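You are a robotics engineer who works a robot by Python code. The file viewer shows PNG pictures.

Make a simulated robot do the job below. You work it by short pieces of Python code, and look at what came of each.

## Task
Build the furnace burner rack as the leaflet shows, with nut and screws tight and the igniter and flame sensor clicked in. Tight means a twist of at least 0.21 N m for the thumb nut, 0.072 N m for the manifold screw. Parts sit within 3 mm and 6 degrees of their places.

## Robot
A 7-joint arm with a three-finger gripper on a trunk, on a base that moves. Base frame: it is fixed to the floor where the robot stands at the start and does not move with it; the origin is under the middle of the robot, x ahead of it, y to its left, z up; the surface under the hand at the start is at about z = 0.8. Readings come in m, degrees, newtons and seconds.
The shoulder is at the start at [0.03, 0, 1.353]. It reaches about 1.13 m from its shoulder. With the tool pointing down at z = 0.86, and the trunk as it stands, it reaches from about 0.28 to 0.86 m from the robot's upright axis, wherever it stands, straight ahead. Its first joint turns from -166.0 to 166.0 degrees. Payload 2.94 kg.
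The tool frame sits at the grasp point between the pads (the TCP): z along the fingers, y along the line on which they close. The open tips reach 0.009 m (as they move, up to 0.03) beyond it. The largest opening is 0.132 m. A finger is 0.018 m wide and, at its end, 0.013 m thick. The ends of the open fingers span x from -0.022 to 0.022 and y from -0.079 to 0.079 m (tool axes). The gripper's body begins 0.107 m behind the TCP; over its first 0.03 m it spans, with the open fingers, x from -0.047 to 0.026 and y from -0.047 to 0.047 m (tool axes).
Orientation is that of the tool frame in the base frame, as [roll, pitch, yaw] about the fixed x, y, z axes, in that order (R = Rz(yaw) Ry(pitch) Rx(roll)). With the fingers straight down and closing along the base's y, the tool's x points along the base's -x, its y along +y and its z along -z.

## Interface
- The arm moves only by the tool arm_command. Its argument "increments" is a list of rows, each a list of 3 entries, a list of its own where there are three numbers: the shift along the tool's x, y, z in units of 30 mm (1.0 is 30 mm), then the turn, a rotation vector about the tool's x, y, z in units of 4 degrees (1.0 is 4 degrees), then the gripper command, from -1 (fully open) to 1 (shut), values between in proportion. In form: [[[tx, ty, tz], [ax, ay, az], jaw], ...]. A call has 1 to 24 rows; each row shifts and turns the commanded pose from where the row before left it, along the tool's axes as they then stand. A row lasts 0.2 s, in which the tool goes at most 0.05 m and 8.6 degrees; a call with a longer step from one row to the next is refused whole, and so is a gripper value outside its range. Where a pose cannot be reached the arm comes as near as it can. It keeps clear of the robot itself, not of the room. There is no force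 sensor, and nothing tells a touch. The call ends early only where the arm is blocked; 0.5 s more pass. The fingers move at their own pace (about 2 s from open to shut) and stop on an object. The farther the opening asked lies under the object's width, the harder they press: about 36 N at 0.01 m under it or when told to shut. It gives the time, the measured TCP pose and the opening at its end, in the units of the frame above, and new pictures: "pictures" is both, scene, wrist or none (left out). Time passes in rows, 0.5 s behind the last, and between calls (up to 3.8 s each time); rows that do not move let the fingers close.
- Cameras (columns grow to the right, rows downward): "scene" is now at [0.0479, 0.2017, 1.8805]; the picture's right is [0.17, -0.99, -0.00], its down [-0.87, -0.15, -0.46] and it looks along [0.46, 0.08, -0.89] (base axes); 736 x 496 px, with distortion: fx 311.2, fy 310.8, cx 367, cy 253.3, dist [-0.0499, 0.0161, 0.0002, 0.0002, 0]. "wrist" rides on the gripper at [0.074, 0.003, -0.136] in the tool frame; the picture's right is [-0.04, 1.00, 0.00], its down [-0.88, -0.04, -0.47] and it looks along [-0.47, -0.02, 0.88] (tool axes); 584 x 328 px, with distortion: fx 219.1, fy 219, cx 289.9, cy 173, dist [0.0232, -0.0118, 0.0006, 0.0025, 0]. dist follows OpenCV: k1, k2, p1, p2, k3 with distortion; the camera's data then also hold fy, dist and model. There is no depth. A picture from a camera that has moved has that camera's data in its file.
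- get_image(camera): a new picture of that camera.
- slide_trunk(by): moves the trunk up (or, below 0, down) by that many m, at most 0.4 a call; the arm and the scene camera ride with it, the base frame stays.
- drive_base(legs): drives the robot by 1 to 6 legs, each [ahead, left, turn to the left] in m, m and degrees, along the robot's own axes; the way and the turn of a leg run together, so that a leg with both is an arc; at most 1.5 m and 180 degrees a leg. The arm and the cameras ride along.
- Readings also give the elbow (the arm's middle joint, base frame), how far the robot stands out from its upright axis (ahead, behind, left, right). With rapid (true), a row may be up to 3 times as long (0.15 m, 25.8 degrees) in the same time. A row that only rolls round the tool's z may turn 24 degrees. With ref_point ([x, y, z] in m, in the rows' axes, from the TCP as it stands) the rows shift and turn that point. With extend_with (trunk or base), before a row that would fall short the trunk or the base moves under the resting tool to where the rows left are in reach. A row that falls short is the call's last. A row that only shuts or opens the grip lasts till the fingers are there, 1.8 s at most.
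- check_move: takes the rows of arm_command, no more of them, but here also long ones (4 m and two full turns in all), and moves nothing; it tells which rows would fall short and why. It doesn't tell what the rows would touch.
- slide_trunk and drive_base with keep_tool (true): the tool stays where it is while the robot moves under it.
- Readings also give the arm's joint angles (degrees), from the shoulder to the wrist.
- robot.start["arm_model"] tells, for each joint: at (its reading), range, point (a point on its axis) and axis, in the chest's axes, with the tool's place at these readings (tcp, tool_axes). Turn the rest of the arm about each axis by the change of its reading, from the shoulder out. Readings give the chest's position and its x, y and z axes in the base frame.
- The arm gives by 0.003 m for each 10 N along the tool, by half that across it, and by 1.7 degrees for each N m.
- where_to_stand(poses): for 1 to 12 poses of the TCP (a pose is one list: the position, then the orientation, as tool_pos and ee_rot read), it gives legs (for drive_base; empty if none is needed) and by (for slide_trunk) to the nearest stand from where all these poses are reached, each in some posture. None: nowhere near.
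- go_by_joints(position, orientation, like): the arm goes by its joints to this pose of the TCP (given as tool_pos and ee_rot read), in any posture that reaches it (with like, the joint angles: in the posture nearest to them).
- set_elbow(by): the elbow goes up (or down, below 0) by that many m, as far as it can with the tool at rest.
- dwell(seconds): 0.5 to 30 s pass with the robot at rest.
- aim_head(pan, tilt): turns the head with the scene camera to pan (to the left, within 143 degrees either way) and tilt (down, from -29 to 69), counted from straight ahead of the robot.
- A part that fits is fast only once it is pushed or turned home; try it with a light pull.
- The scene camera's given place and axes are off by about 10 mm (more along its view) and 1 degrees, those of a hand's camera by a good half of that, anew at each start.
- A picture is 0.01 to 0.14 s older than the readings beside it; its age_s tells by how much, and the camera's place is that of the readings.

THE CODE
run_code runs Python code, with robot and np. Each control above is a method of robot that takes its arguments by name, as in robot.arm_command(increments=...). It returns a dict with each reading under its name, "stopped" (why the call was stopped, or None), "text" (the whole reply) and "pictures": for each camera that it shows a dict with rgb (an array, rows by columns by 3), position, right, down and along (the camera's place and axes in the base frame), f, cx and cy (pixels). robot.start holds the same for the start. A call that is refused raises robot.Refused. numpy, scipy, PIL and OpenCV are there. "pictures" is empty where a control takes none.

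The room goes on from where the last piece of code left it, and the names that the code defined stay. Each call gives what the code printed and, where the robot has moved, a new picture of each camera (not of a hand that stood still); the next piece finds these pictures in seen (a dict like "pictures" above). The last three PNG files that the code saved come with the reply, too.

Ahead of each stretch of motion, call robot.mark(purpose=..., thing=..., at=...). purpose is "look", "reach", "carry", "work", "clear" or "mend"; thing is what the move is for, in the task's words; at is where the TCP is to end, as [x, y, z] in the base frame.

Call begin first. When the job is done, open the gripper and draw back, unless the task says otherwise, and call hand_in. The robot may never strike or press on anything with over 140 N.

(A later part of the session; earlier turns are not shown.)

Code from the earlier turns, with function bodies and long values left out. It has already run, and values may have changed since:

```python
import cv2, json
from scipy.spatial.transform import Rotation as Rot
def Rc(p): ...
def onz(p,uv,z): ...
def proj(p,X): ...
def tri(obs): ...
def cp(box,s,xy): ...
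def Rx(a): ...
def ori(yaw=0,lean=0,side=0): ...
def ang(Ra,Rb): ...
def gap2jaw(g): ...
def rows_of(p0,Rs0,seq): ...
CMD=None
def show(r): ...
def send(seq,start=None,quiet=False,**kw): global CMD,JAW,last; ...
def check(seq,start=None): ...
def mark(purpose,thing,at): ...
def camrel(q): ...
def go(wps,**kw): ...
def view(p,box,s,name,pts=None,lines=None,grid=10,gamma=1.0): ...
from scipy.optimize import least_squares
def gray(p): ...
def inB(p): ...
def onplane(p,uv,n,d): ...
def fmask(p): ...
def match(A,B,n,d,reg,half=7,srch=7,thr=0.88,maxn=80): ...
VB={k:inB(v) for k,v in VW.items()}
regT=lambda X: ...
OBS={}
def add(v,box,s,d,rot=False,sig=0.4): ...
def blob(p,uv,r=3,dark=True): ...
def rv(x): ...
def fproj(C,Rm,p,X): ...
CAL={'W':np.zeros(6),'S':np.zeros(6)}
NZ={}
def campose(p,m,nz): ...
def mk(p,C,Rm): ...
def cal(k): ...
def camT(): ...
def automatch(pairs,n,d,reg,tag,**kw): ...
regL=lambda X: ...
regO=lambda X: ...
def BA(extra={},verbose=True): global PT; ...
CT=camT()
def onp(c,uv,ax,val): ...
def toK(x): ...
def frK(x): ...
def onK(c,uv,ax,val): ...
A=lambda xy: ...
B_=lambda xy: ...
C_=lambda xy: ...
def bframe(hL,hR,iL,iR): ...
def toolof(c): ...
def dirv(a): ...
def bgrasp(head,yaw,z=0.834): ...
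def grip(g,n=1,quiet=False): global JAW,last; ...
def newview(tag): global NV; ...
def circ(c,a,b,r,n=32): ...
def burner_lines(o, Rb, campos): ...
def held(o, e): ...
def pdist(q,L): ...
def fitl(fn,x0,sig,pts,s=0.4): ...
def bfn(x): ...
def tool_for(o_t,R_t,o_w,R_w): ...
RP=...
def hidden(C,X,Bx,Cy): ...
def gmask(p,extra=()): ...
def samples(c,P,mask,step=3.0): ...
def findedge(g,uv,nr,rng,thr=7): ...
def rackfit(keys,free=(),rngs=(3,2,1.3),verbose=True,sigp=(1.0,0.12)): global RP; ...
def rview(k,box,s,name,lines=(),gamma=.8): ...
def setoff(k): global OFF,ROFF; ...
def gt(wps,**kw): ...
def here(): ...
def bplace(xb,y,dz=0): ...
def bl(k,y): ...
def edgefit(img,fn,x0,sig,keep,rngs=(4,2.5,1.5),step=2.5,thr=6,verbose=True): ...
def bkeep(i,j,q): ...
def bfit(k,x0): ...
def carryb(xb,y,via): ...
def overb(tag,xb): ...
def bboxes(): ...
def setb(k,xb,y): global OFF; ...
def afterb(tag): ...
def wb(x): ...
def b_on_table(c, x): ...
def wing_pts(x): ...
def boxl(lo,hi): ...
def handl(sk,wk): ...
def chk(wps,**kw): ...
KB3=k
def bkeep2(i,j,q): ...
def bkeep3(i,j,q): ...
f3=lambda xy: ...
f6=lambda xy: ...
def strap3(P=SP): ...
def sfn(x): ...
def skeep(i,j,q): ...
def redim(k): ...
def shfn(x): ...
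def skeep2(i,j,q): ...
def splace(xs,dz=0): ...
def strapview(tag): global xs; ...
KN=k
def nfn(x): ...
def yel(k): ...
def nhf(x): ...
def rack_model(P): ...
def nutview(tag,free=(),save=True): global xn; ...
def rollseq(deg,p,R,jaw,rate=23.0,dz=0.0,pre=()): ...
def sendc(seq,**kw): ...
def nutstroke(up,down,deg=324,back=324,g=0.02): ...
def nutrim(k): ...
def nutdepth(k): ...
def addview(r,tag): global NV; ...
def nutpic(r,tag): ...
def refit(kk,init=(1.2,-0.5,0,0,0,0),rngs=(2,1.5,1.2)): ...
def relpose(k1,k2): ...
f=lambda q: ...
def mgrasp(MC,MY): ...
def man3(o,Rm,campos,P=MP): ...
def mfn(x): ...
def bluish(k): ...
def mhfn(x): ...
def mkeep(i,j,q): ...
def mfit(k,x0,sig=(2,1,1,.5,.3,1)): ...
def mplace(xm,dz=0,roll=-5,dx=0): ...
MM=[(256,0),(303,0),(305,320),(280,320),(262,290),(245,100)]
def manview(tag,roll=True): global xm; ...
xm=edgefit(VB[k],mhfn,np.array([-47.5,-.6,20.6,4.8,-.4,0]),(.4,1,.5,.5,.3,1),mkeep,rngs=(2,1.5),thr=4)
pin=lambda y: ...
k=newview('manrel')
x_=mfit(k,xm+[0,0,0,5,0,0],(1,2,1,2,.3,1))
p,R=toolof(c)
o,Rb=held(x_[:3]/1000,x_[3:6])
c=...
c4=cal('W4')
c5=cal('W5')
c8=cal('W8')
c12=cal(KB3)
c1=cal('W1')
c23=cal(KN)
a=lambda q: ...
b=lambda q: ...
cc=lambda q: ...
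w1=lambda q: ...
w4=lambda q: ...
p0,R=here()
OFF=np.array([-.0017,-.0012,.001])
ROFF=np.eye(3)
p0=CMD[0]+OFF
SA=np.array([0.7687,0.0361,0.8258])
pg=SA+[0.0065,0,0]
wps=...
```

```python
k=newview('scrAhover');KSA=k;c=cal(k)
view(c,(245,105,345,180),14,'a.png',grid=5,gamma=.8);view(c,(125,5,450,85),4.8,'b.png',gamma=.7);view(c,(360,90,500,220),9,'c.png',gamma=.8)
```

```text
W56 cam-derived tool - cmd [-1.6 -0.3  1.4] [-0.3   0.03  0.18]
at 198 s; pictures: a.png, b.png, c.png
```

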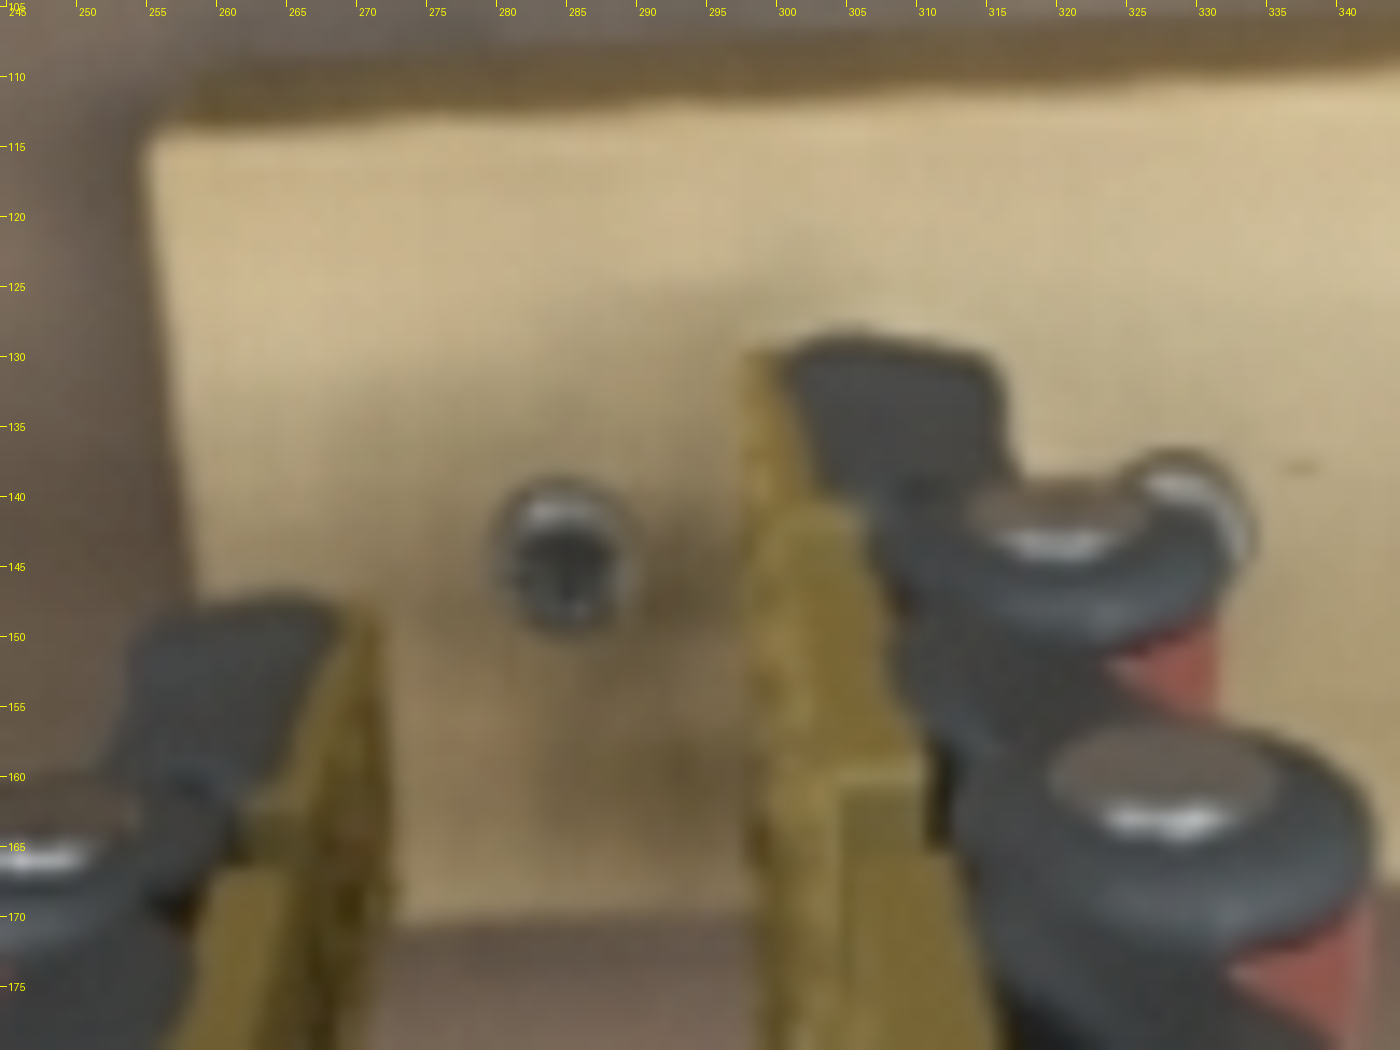

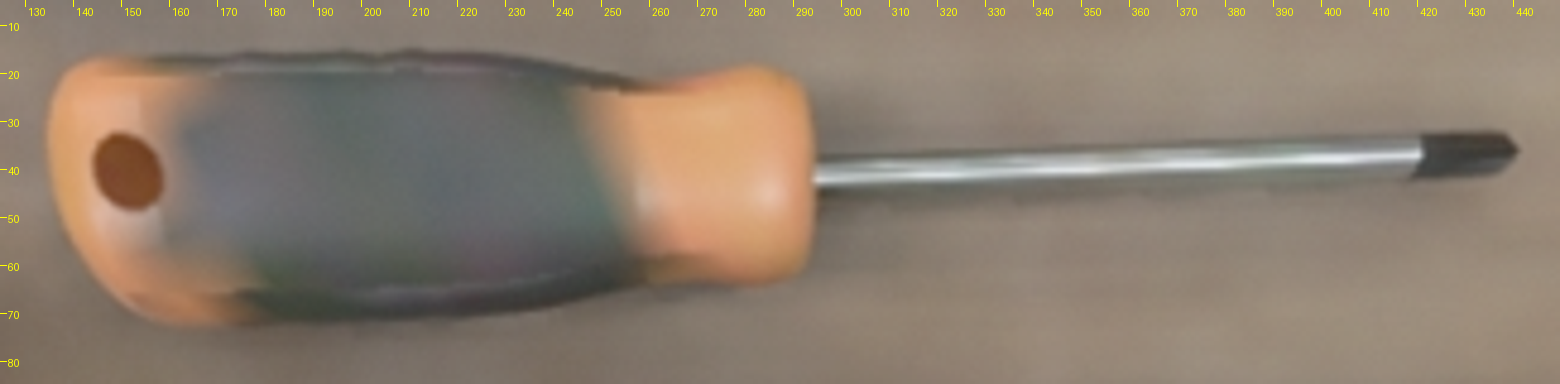

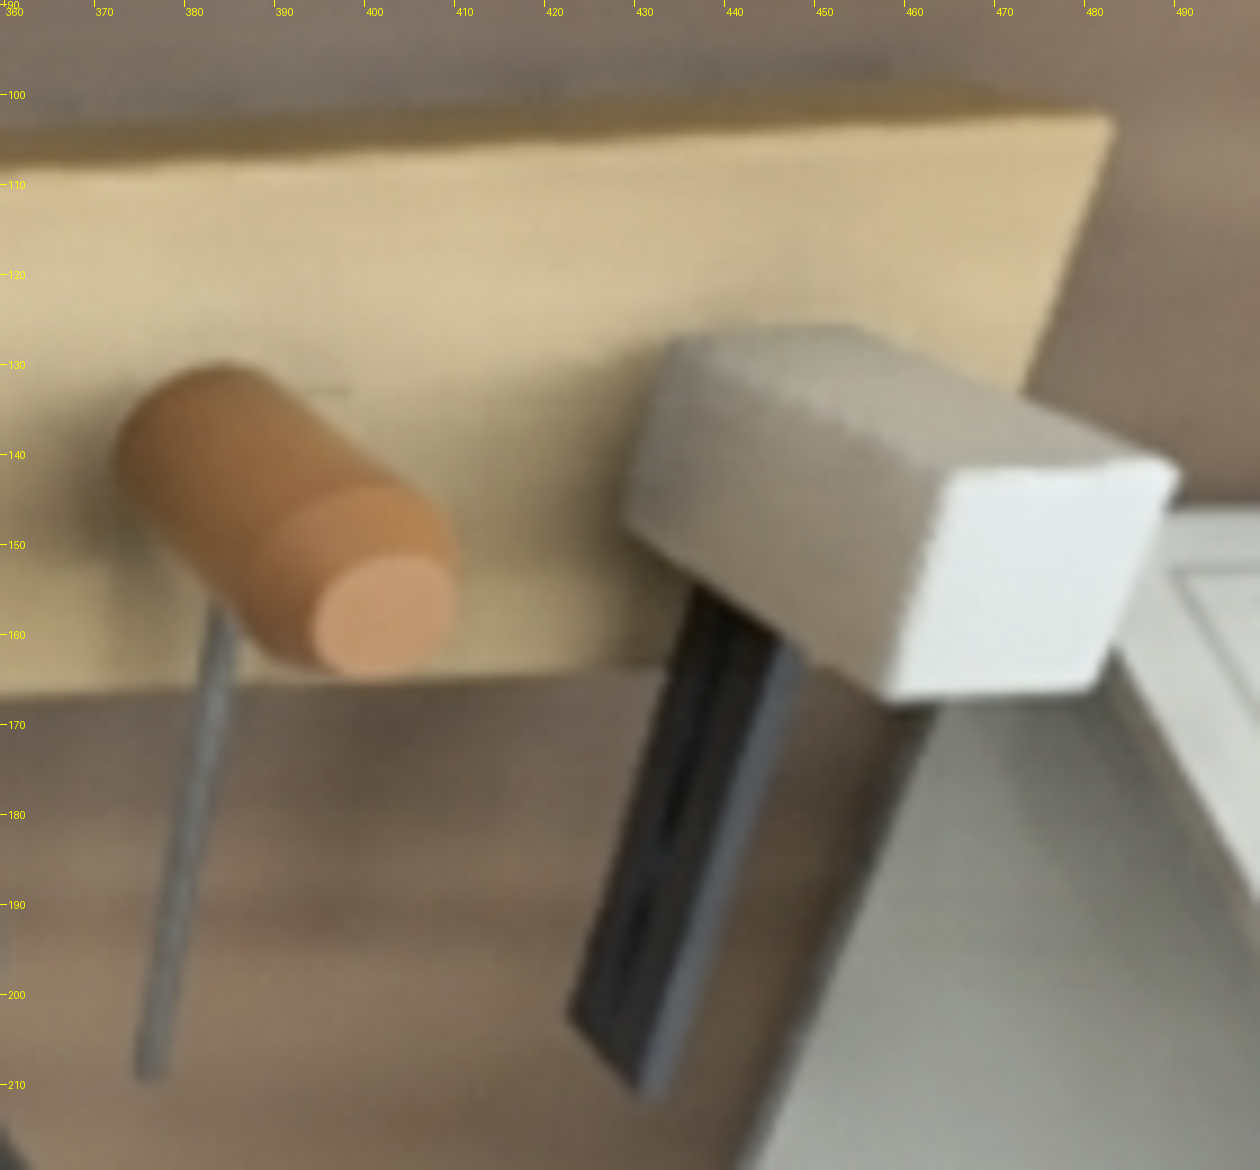

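```python
add(KSA,(245,105),14,dict(scrA=(567,567),blkNR=(143,137)))
add(KSA,(360,90),9,dict(blkNL=(1115,115),igNR=(947,470),igNL=(1181,460),igFL=(1092,692),igFR=(885,703),seTop=(383,616),seTip=(148,1080)))
add(KSA,(125,5),4.8,dict(dtip=(1520,150),hang=(128,171)))
add('W1',(140,0),6,dict(blkNR=(348,693),hang=(165,491),blkFL=(795,950)))
add('W5',(0,0),6,dict(scrB=(108,438),dtip=(1118,1063),blkNL=(809,1338),igFR=(153,1338),igNR=(325,1335)))
add(KB3,(0,90),5.5,dict(scrB=(820,848),blkNL=(95,240),blkFL=(375,57),igFL=(55,333),igFR=(178,465),igNR=(72,530),seTop=(397,773),seTip=(960,463),dtip=(188,550)))
add('W8',(60,245),6,dict(dtip=(1440,412),hang=(344,419)))
def miniBA(free,names):
    vs=sorted({v for n in names for v in OBS[n] if v[0]=='W'})
    for v in vs:VB[v]['_R']=Rc(VB[v])
    X0=np.array([tri([(cal(v),o[0]) for v,o in OBS[n].items() if v[0]=='W'])[0] for n in names])*1000
    def res(x):
        nz={v:NZ.get(v,np.zeros(6)) for v in vs};nz.update({v:x[6*i:6*i+6] for i,v in enumerate(free)});X=x[6*len(free):].reshape(-1,3)/1000;P_={v:campose(VB[v],CAL['W'],nz[v]) for v in vs};out=[]
        for n,Xn in zip(names,X):
            for v,o in OBS[n].items():
                if v[0]=='W':out.append((fproj(*P_[v],VB[v],Xn)-o[0])/.35)
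        return np.r_[np.concatenate(out),(x[:6*len(free)].reshape(-1,6)/[1,1,1,.1,.1,.1]).ravel()]
    s=least_squares(res,np.r_[np.zeros(6*len(free)),X0.ravel()],loss='soft_l1')
    for i,v in enumerate(free):NZ[v]=s.x[6*i:6*i+6];print(v,NZ[v].round(2))
    for n,X in zip(names,s.x[6*len(free):].reshape(-1,3)/1000):PT[n]=X;print(n,X,len(OBS[n]))
    print('rms',np.sqrt(np.mean(s.fun**2))*.35)
miniBA([KSA,'W5',KB3,'W8'],['scrA','scrB','blkNR','blkNL','blkFL','igNR','igNL','igFL','igFR','seTop','seTip','dtip','hang'])
c=cal(KSA);p,R=toolof(c);print(p,p-CMD[0],R.T@(PT['scrA']-p))
f=lambda q:cp((245,105),14,q)
print([onz(c,f(q),.8235) for q in[(492,555),(642,555),(567,475),(567,640)]])
f=lambda q:cp((125,5),4.8,q)
for n,q in[('butt',(50,130)),('N',(130,57)),('F',(190,326)),('N',(400,50)),('F',(400,320)),('N',(500,54)),('F',(520,305)),('neckN',(640,82)),('neckF',(680,282)),('collN',(755,66)),('collF',(760,287)),('front',(815,172))]:print(n,onz(c,f(q),.815))
print('shaft',[onz(c,f(q),z) for q,z in[((830,153),.812),((830,194),.812),((1420,134),.808),((1415,180),.808)]])
```

```text
W56 [-0.24 -0.01 -0.36 -0.01  0.02 -0.  ]
W5 [-0.19  0.26  1.41  0.03 -0.01  0.  ]
W12 [ 0.51 -0.49  0.69 -0.07 -0.05  0.08]
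W8 [ 0.04  0.46 -0.23  0.01  0.01  0.02]
scrA [0.7696 0.0361 0.8255] 4
scrB [0.7694 0.0707 0.8254] 5
blkNR [0.7457 0.0136 0.8207] 2
blkNL [0.7424 0.1826 0.8207] 6
blkFL [0.7911 0.184  0.82  ] 2
igNR [0.7587 0.151  0.8564] 6
igNL [0.7583 0.1664 0.8565] 4
igFL [0.7762 0.1668 0.8567] 5
igFR [0.7763 0.1515 0.8569] 6
seTop [0.7683 0.1138 0.8575] 5
seTip [0.8309 0.115  0.832 ] 5
dtip [0.6986 0.1469 0.8076] 7
hang [ 0.6962 -0.0429  0.8332] 3
rms 0.25217687579631565
[0.775  0.037  0.8642] [-0.0019 -0.0003  0.001 ] [ 0.0054 -0.0006  0.0387]
[array([0.7695, 0.0317, 0.8235]), array([0.7697, 0.0403, 0.8235]), array([0.7647, 0.0362, 0.8235]), array([0.7749, 0.0358, 0.8235])]
butt [ 0.6899 -0.0622  0.815 ]
N [ 0.682  -0.0482  0.815 ]
F [ 0.7152 -0.0501  0.815 ]
N [ 0.6823 -0.0111  0.815 ]
F [ 0.7153 -0.0181  0.815 ]
N [0.6832 0.0024 0.815 ]
F [0.7138 0.0004 0.815 ]
neckN [0.6869 0.0211 0.815 ]
neckF [0.7114 0.0247 0.815 ]
collN [0.6856 0.037  0.815 ]
collF [0.7124 0.0365 0.815 ]
front [0.6982 0.0449 0.815 ]
shaft [array([0.6958, 0.0471, 0.812 ]), array([0.7008, 0.0471, 0.812 ]), array([0.6963, 0.132 , 0.808 ]), array([0.702 , 0.1327, 0.808 ])]
at 198 s; pictures: none, as the robot has not moved
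```

```python
c=cal(KSA)
view(c,(0,0,584,328),2,'w_full.png',grid=50)
view(c,(220,120,380,280),6,'w_zoom.png',grid=10)
s=cal('S56') if 'S56' in VB else None
view(VB['S56'],(0,0,736,496),1.6,'s_full.png',grid=50)
```

```text
at 198 s; pictures: w_full.png, w_zoom.png, s_full.png
```

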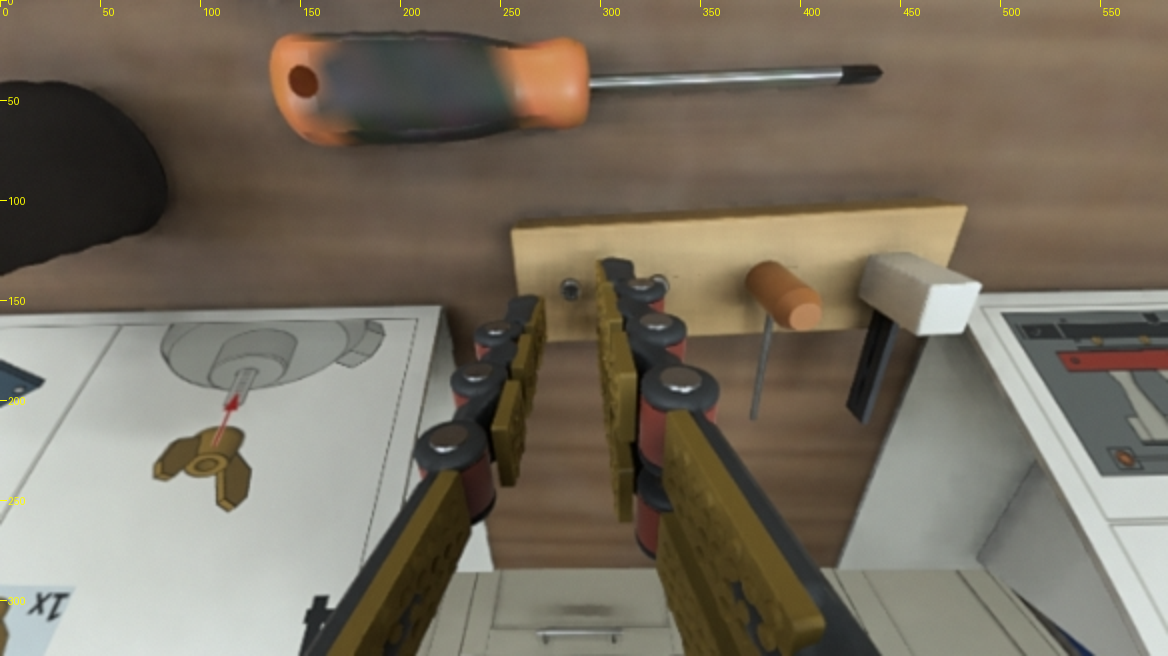

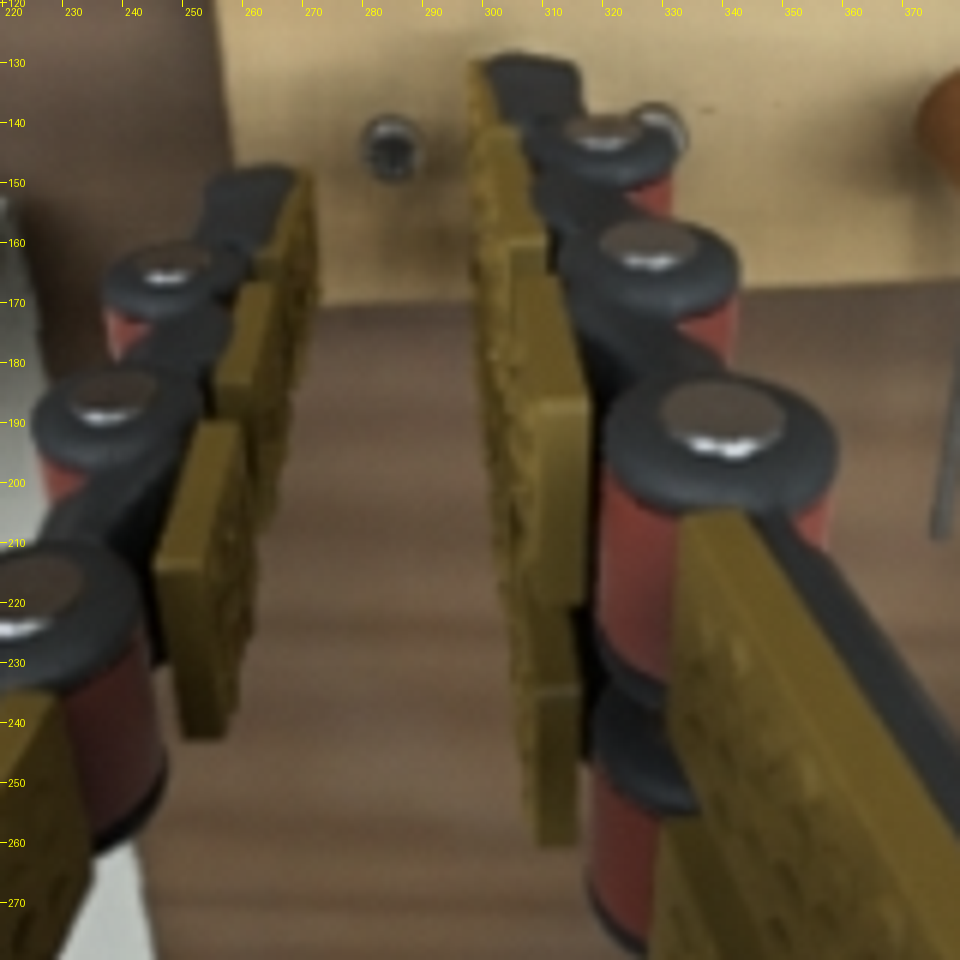

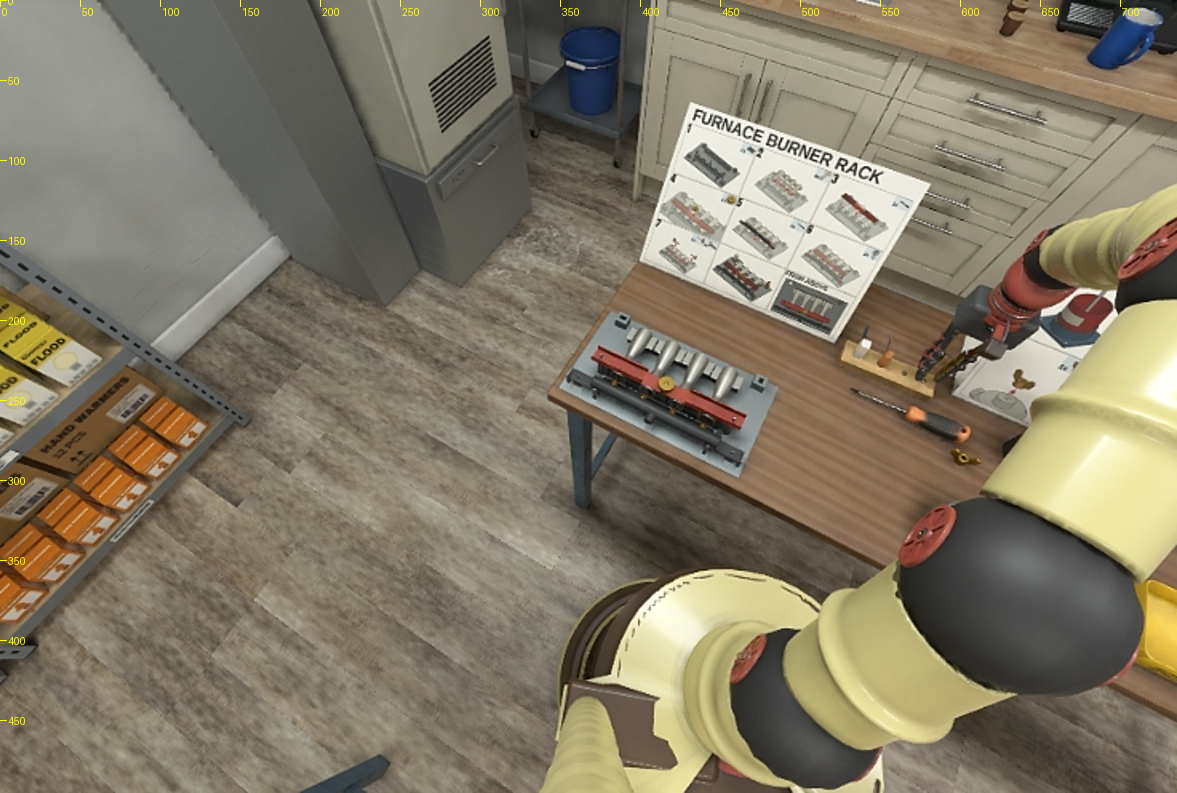

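```python
setoff(KSA);print(OFF,Rot.from_matrix(ROFF).as_rotvec(degrees=True))
c=cal(KSA);p,R=toolof(c)
SA=np.array([0.7696,0.0361,0.8255])
print('screw in tool',(R.T@(SA-p)*1000).round(1), proj(c,SA))
ROFF=np.eye(3)
tgt=np.array([SA[0]+0.0065,SA[1],0.8505])
mark('reach','manifold screw',tgt)
r=gt([dict(p=tgt,R=ori(0),jaw=gap2jaw(0.019),v=0.008)],acc=2,pictures='wrist')
k=addview(r,'atA');c=cal(k);print(toolof(c)[0])
view(c,(235,115,345,205),9,'w_zoom.png',grid=10,pts=[proj(c,SA)])
```

```text
[-0.0019 -0.0003  0.001 ] [-0.3123  0.0454  0.1757]
screw in tool [ 5.4 -0.6 38.7] [285.0924 145.1087]
t=199.1 p=[0.7742 0.0351 0.85  ] yaw=0.2 lean=-0.2 side=-0.3 gap=0.0191 J=[31.0, 26.6, 28.1, 77.4, -0.4, 47.6, -11.0] stop=None err_mm=[-3.8 -1.3  0.5] err_deg=[-0.3  0.2  0.2]
[0.7749 0.0335 0.8511]
at 199 s; pictures: scene, wrist, w_zoom.png
```

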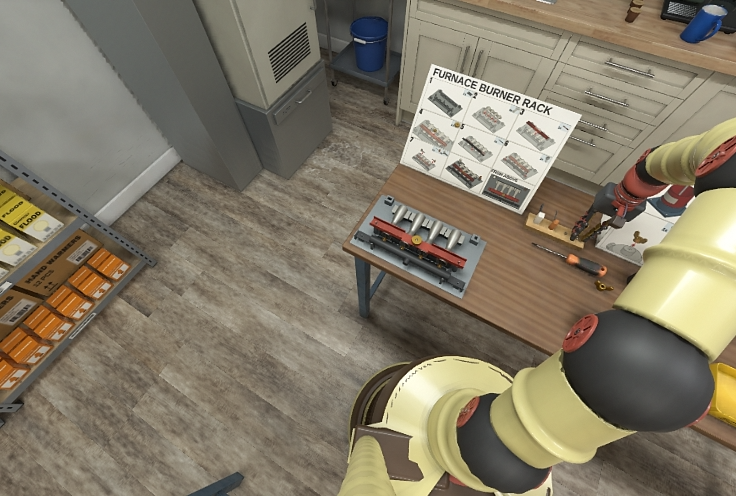

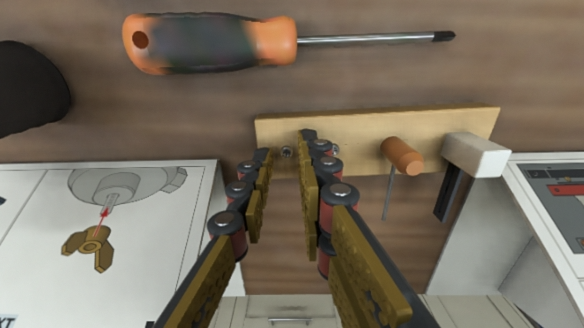

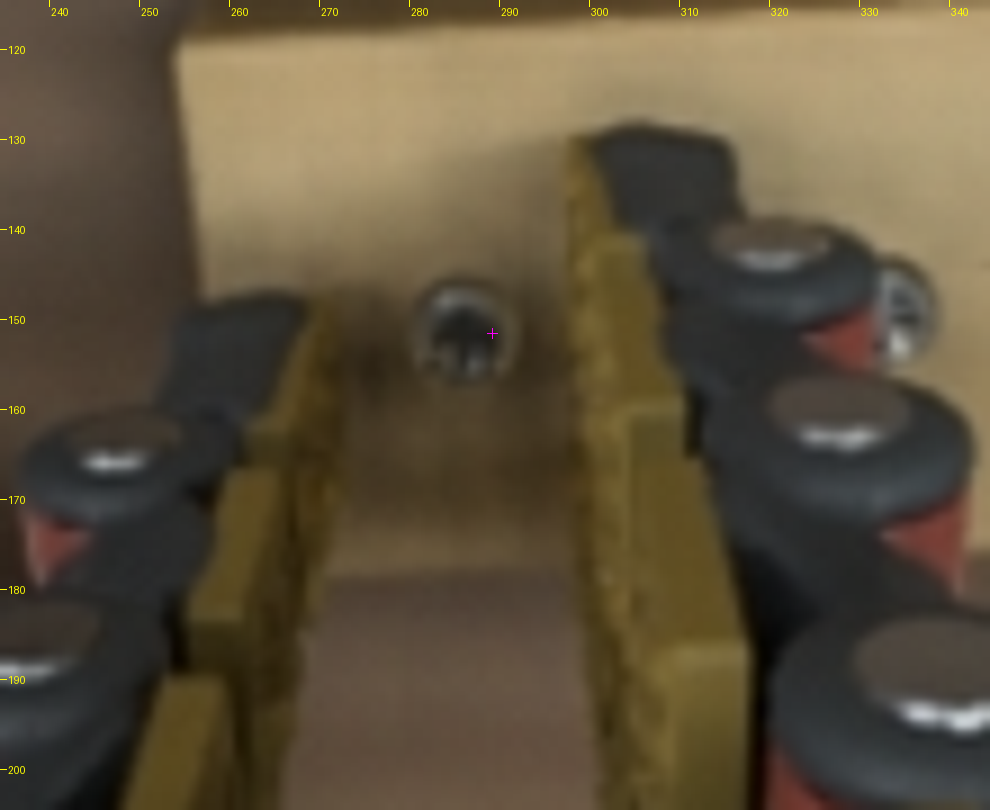

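```python
KA2=k
for z in (0.024,0.025,0.026): print(z,(onz(CT,[(286.1,151.3)],z)*1000).round(1))
for uv in [(271.5,147),(297.5,130)]:
    print(uv,[(onz(CT,[uv],z)*1000).round(1) for z in (0.027,0.028,0.029)])
print(relpose(KSA,KA2))
print(proj(CT,[[0.0065,0,0.025],[0.004,0.0095,0.028],[0.009,-0.0095,0.028],[0.022,0.0095,0.028],[-0.009,-0.0095,0.028],[-.022,.0095,.028]]))
```

```text
0.024 [ 6.2  0.5 24. ]
0.025 [ 5.8  0.4 25. ]
0.026 [ 5.4  0.4 26. ]
(271.5, 147) [array([  8.8, -10.4,  27. ]), array([  8.4, -10.5,  28. ]), array([  8. , -10.6,  29. ])]
(297.5, 130) [array([21.2,  9.2, 27. ]), array([20.8,  9.2, 28. ]), array([20.5,  9.2, 29. ])]
[  0.6067  -1.4039 -14.6934   0.2601   1.2517   0.0503]
[[285.4814 150.4355]
 [298.2224 151.5781]
 [272.7493 146.167 ]
 [297.8763 128.4132]
 [274.3497 167.5394]
 [298.6868 181.066 ]]
at 199 s; pictures: none, as the robot has not moved
```

```python
mark('work','manifold screw',here()[0])
r=grip(0.0045,n=3)
```

```text
t=200.2 p=[0.7745 0.0351 0.8504] yaw=0.2 lean=-0.3 side=-0.3 gap=0.0044 J=[31.0, 26.7, 28.1, 77.3, -0.3, 47.8, -11.0] stop=None err_mm=[-3.5 -1.3  0.9] err_deg=[-0.3  0.3  0.2]
at 200 s; pictures: scene, wrist
```

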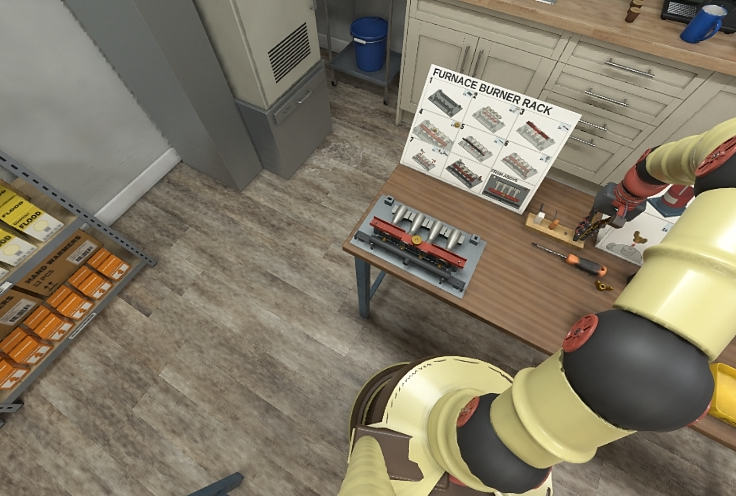

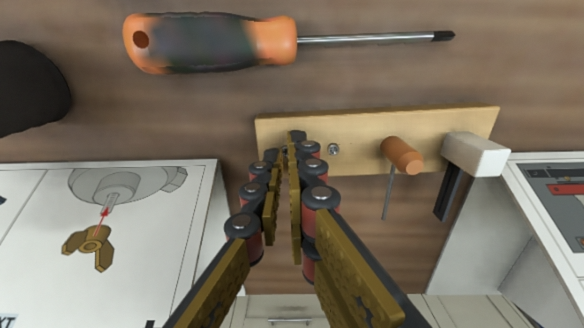

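```python
k=newview('closedA');KA3=k
view(VB[k],(250,120,320,190),14,'w_zoom.png',grid=10,gamma=0.6)
```

```text
W58 cam-derived tool - cmd [-2.9 -3.   2. ] [-0.35  0.16  0.18]
at 200 s; pictures: w_zoom.png
```

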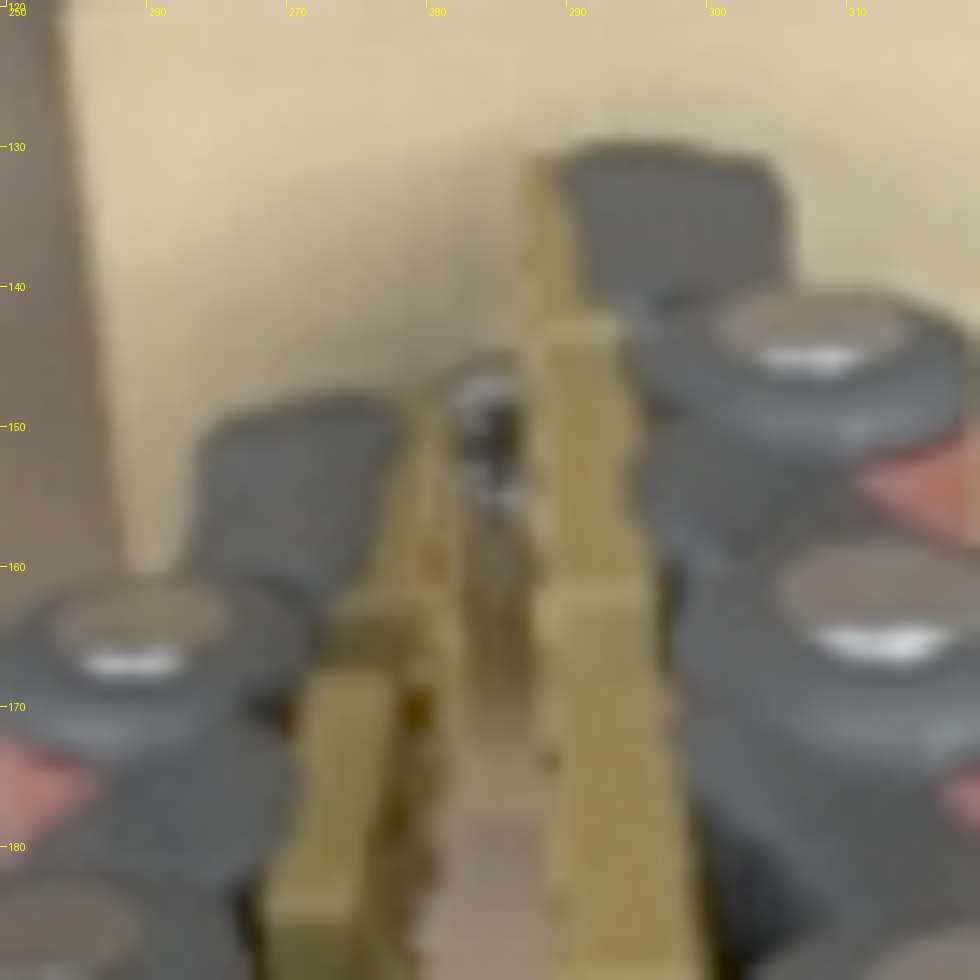

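```python
p0,_=here()
tgt=p0+np.array([0.0002,0.0003,-0.003])
mark('mend','manifold screw',tgt)
j=gap2jaw(0.014)
P0=CMD[0].copy();R0c=CMD[1].copy();d=tgt-p0
r=sendc([(P0,R0c,j),(P0+d*.5,R0c,j),(P0+d,R0c,j)],pictures='wrist')
KA4=addview(r,'deepA')
def shift(k1,k2,box,init=(0,0)):
    g1=gray(VB[k1]).astype(np.float32);g2=gray(VB[k2]).astype(np.float32)
    t=g1[box[1]:box[3],box[0]:box[2]];W=np.array([[1,0,box[0]+init[0]],[0,1,box[1]+init[1]]],np.float32)
    cc,W=cv2.findTransformECC(t,g2,W,cv2.MOTION_TRANSLATION,(3,100,1e-6),None,1)
    return np.array([W[0,2]-box[0],W[1,2]-box[1]]).round(2),round(cc,3)
c=cal(KA2)
for box,X in [((375,130,410,160),(0.7683,0.1138,0.8207)),((420,22,462,50),(0.6986,0.14,0.8076)),((465,100,510,125),(0.743,0.183,0.8207)),((245,108,275,128),(0.743,0.014,0.8207)),((125,25,155,55),(0.6985,-0.05,0.83))]:
    X=np.array(X)
    print(shift(KA2,KA3,box),shift(KA3,KA4,box),'expected',(proj(c,X-d)-proj(c,X)).round(2))
view(VB[KA4],(250,120,320,190),14,'w_zoom.png',grid=10,gamma=0.6)
```

```text
t=201.7 p=[0.775  0.0357 0.8493] yaw=0.2 lean=-0.3 side=-0.2 gap=0.0141 J=[31.0, 26.9, 28.1, 77.2, -0.3, 47.7, -11.1] stop=None err_mm=[-3.2 -1.   2.8] err_deg=[-0.2  0.3  0.2]
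(array([-0.19, -0.45], dtype=float32), 0.998) (array([1.34, 1.01], dtype=float32), 0.998) expected [1.29 1.24]
(array([-0.29, -0.33], dtype=float32), 0.993) (array([ 1.91, -0.22], dtype=float32), 0.99) expected [ 2.55 -0.7 ]
(array([-0.48, -0.47], dtype=float32), 0.997) (array([2.69, 0.68], dtype=float32), 0.998) expected [3.43 0.68]
(array([ 0.15, -0.44], dtype=float32), 0.997) (array([-0.58,  0.76], dtype=float32), 0.997) expected [-1.06  0.78]
(array([ 0.5 , -0.34], dtype=float32), 0.997) (array([-2.75, -0.4 ], dtype=float32), 0.996) expected [-3.92 -0.57]
at 202 s; pictures: scene, wrist, w_zoom.png
```

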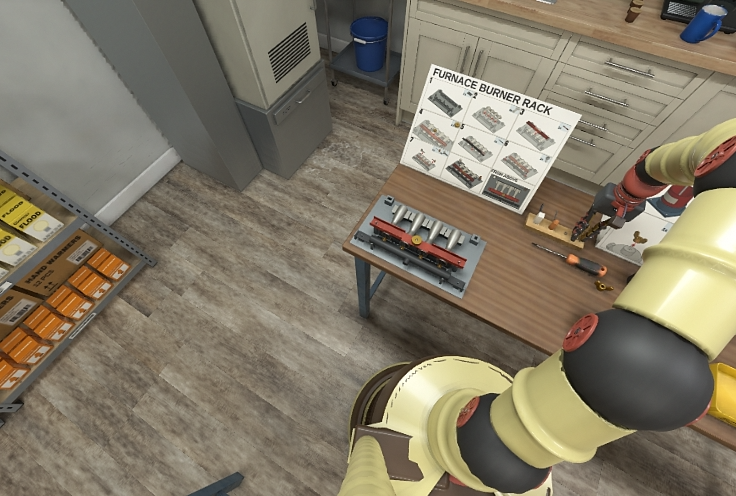

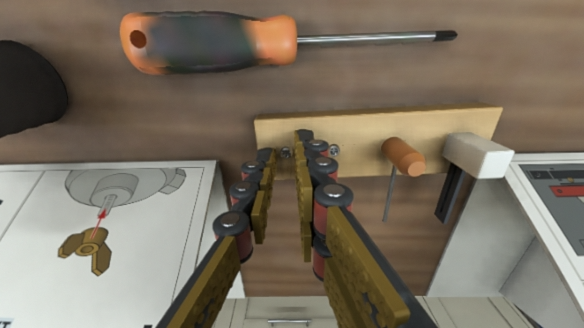

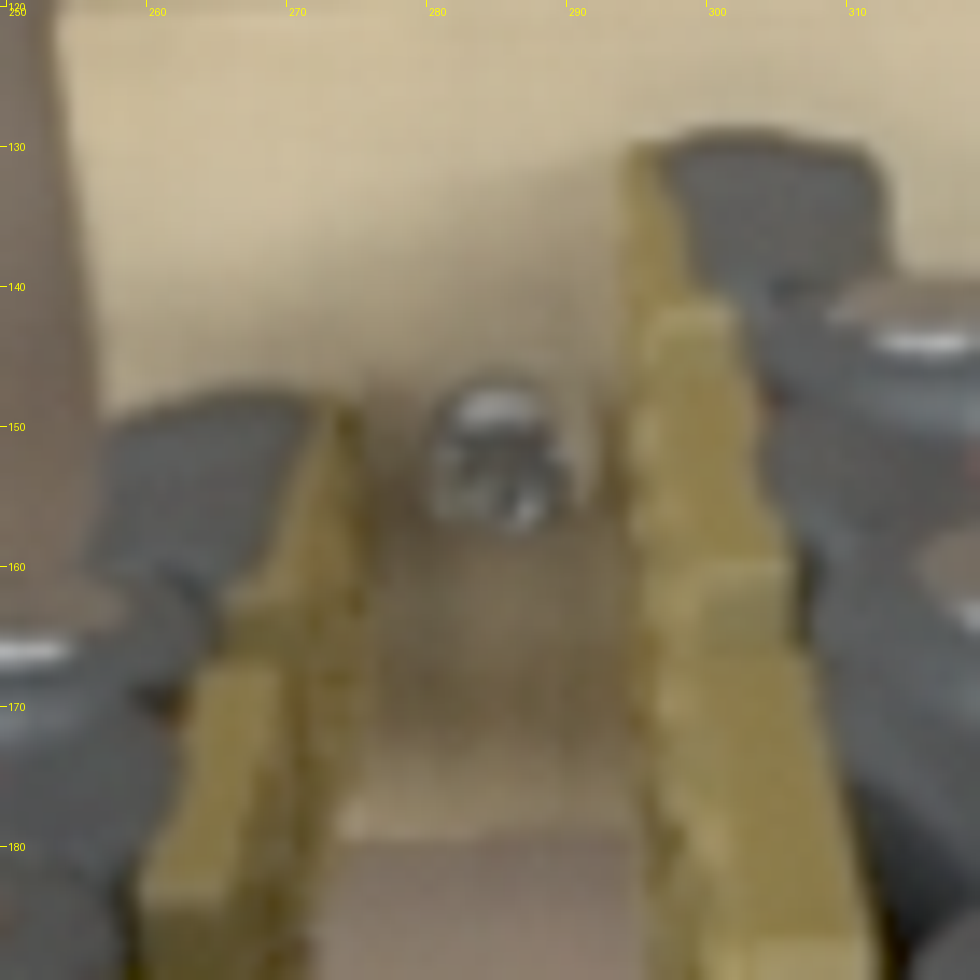

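```python
mark('work','manifold screw',here()[0])
JAW=gap2jaw(0.004)
r=robot.arm_command(increments=[[[0,0,0],[0,0,0],JAW]]*2,pictures='wrist');last=r;show(r)
KA5=addview(r,'closedA2')
for box in [(375,130,410,160),(420,22,462,50),(465,100,510,125),(245,108,275,128),(125,25,155,55)]: print(shift(KA4,KA5,box))
view(VB[KA5],(250,120,320,190),14,'w_zoom.png',grid=10,gamma=0.6)
```

```text
t=202.7 p=[0.7748 0.0354 0.8493] yaw=0.2 lean=-0.0 side=0.1 gap=0.0089 J=[31.1, 26.7, 28.3, 77.4, 0.2, 47.3, -11.5] stop=None err_mm=[-3.4 -1.3  2.8] err_deg=[0.1 0.  0.2]
(array([-0.18, -0.07], dtype=float32), 0.999)
(array([-0.1 , -0.07], dtype=float32), 0.998)
(array([-0.64, -0.07], dtype=float32), 0.999)
(array([-0.08,  0.08], dtype=float32), 0.998)
(array([-0.69,  0.13], dtype=float32), 0.998)
at 203 s; pictures: scene, wrist, w_zoom.png
```

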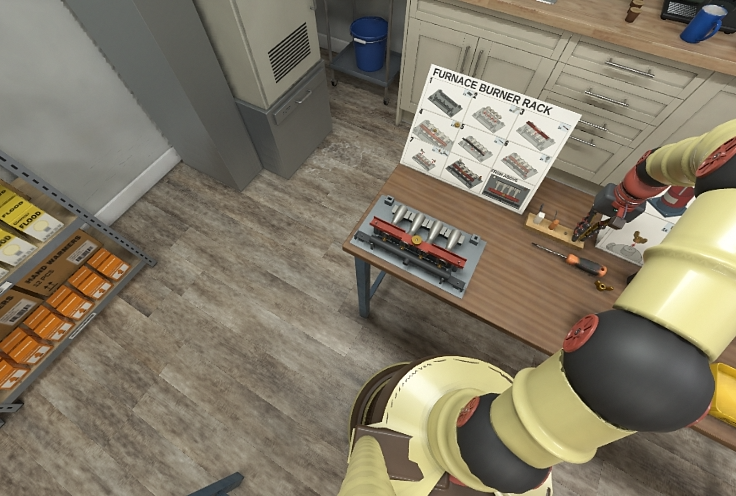

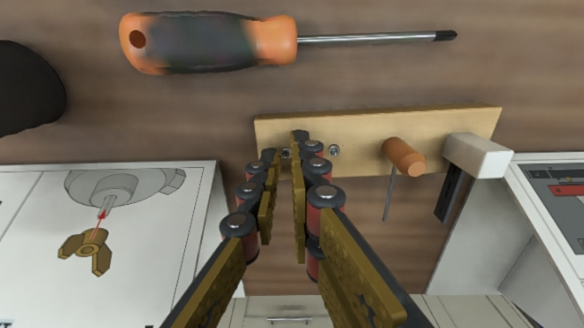

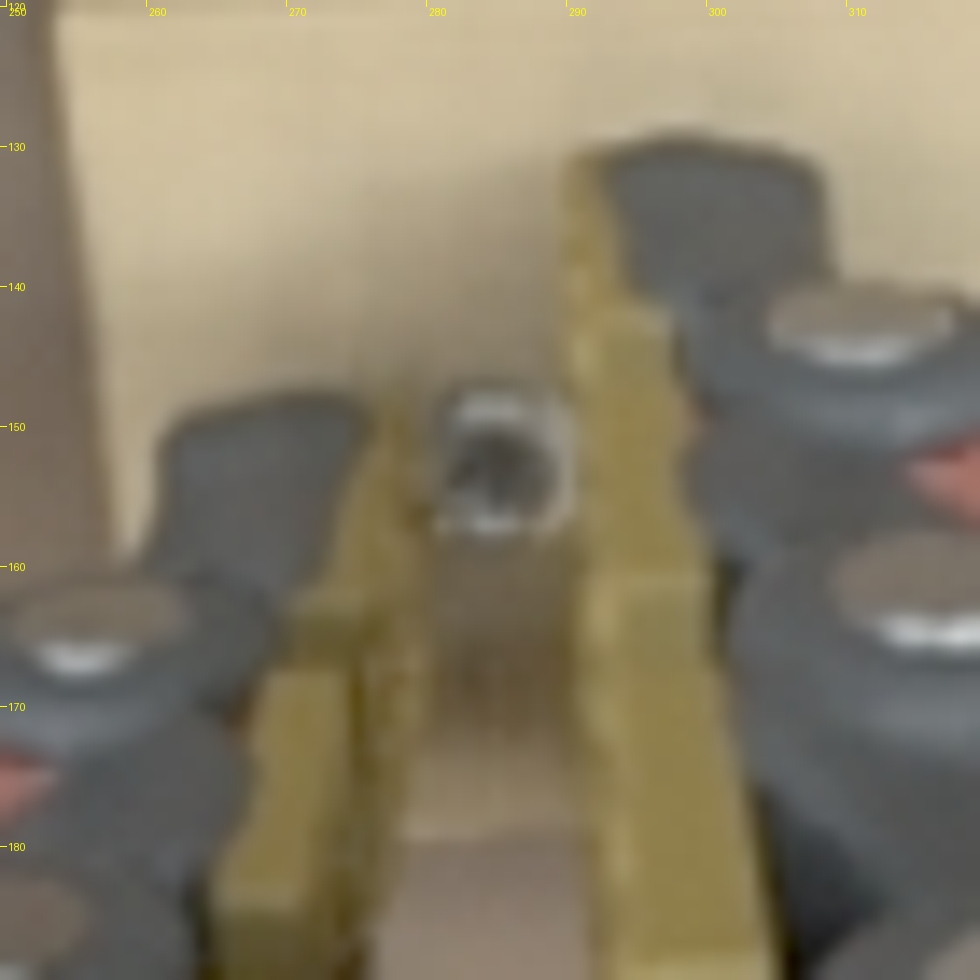

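```python
CMD_A=(CMD[0].copy(),CMD[1].copy())
p0,_=here()
mark('carry','manifold screw',frK([-0.0418+0.006,0.1482,0.885]))
r=gt([dict(p=p0+[0,0,0.022],v=0.007),dict(p=p0+[0,0,0.05],v=0.016)],acc=2,pictures='wrist')
KA6=addview(r,'liftA')
view(VB[KA6],(250,115,320,185),14,'w_zoom.png',grid=10,gamma=0.6)
```

```text
t=204.4 p=[0.7755 0.0359 0.8969] yaw=0.2 lean=-0.0 side=0.1 gap=0.0089 J=[31.1, 23.9, 26.3, 77.6, 0.2, 51.9, -11.5] stop=None err_mm=[-2.7 -0.9  0.4] err_deg=[0.1 0.  0.2]
at 204 s; pictures: scene, wrist, w_zoom.png
```

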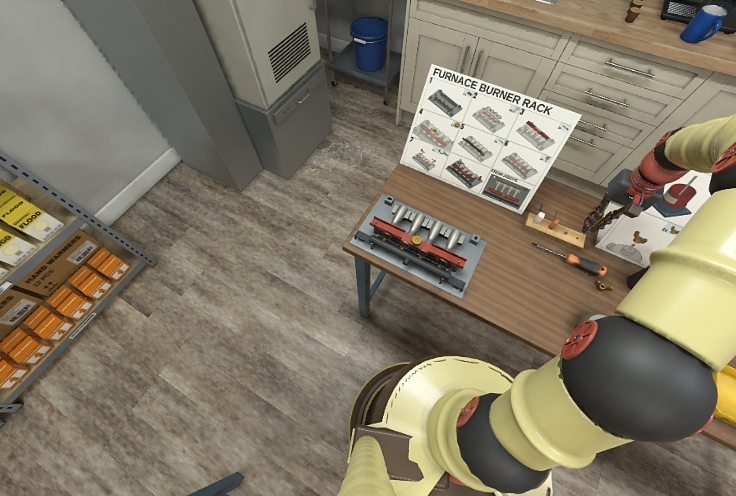

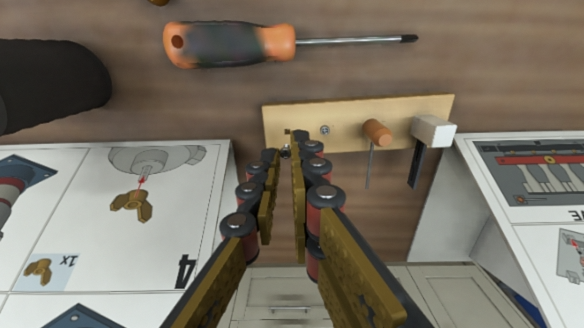

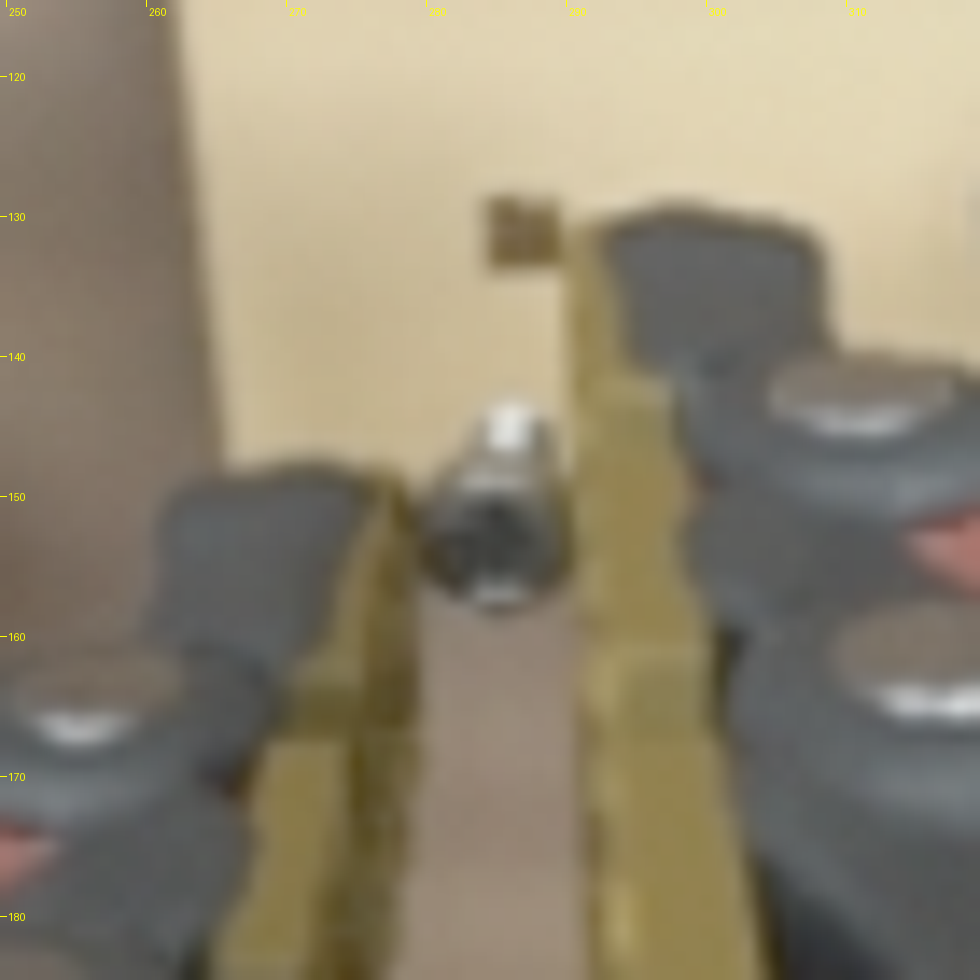

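```python
for z in (0.024,0.025): print('head',(onz(CT,[(285.0,152.7)],z)*1000).round(1))
for z in (0.036,0.038,0.040,0.042): print('tip',(onz(CT,[(285.9,145.8)],z)*1000).round(1))
OFF=np.array([-0.0017,-0.001,0.001])
HL=frK([-0.0418,0.1482,0.8247]);HR=frK([-0.0418,-0.1482,0.8247]);print(HL,HR)
tgt=np.array([HL[0]+0.0057,HL[1]+0.0015,0.885])
wps=[dict(p=[0.745,0.08,0.925],v=0.03),dict(p=[0.49,0.56,0.925],v=0.045),dict(p=tgt+[0,0,0.015],v=0.025),dict(p=tgt,v=0.015)]
print(chk(wps))
mark('carry','manifold screw',tgt)
r=gt(wps)
```

```text
head [ 5.1 -0.4 24. ]
head [ 4.7 -0.4 25. ]
tip [ 5.8  0.1 36. ]
tip [ 5.  0. 38.]
tip [ 4.3 -0.1 40. ]
tip [ 3.5 -0.1 42. ]
[0.4697 0.5856 0.8247] [0.4683 0.2892 0.8247]
every row is in reach
{'stopped': None, 'text': 'every row is in reach', 'every row is in reach': '', 'pictures': {}}
t=209.1 p=[0.4753 0.587  0.8836] yaw=0.1 lean=0.1 side=-0.1 gap=0.0089 J=[-32.0, 10.7, 32.5, 93.5, -0.1, 43.1, 51.9] stop=None err_mm=[-1.8 -1.1 -0.4] err_deg=[-0.1 -0.1  0.1]
at 209 s; pictures: scene, wrist
```

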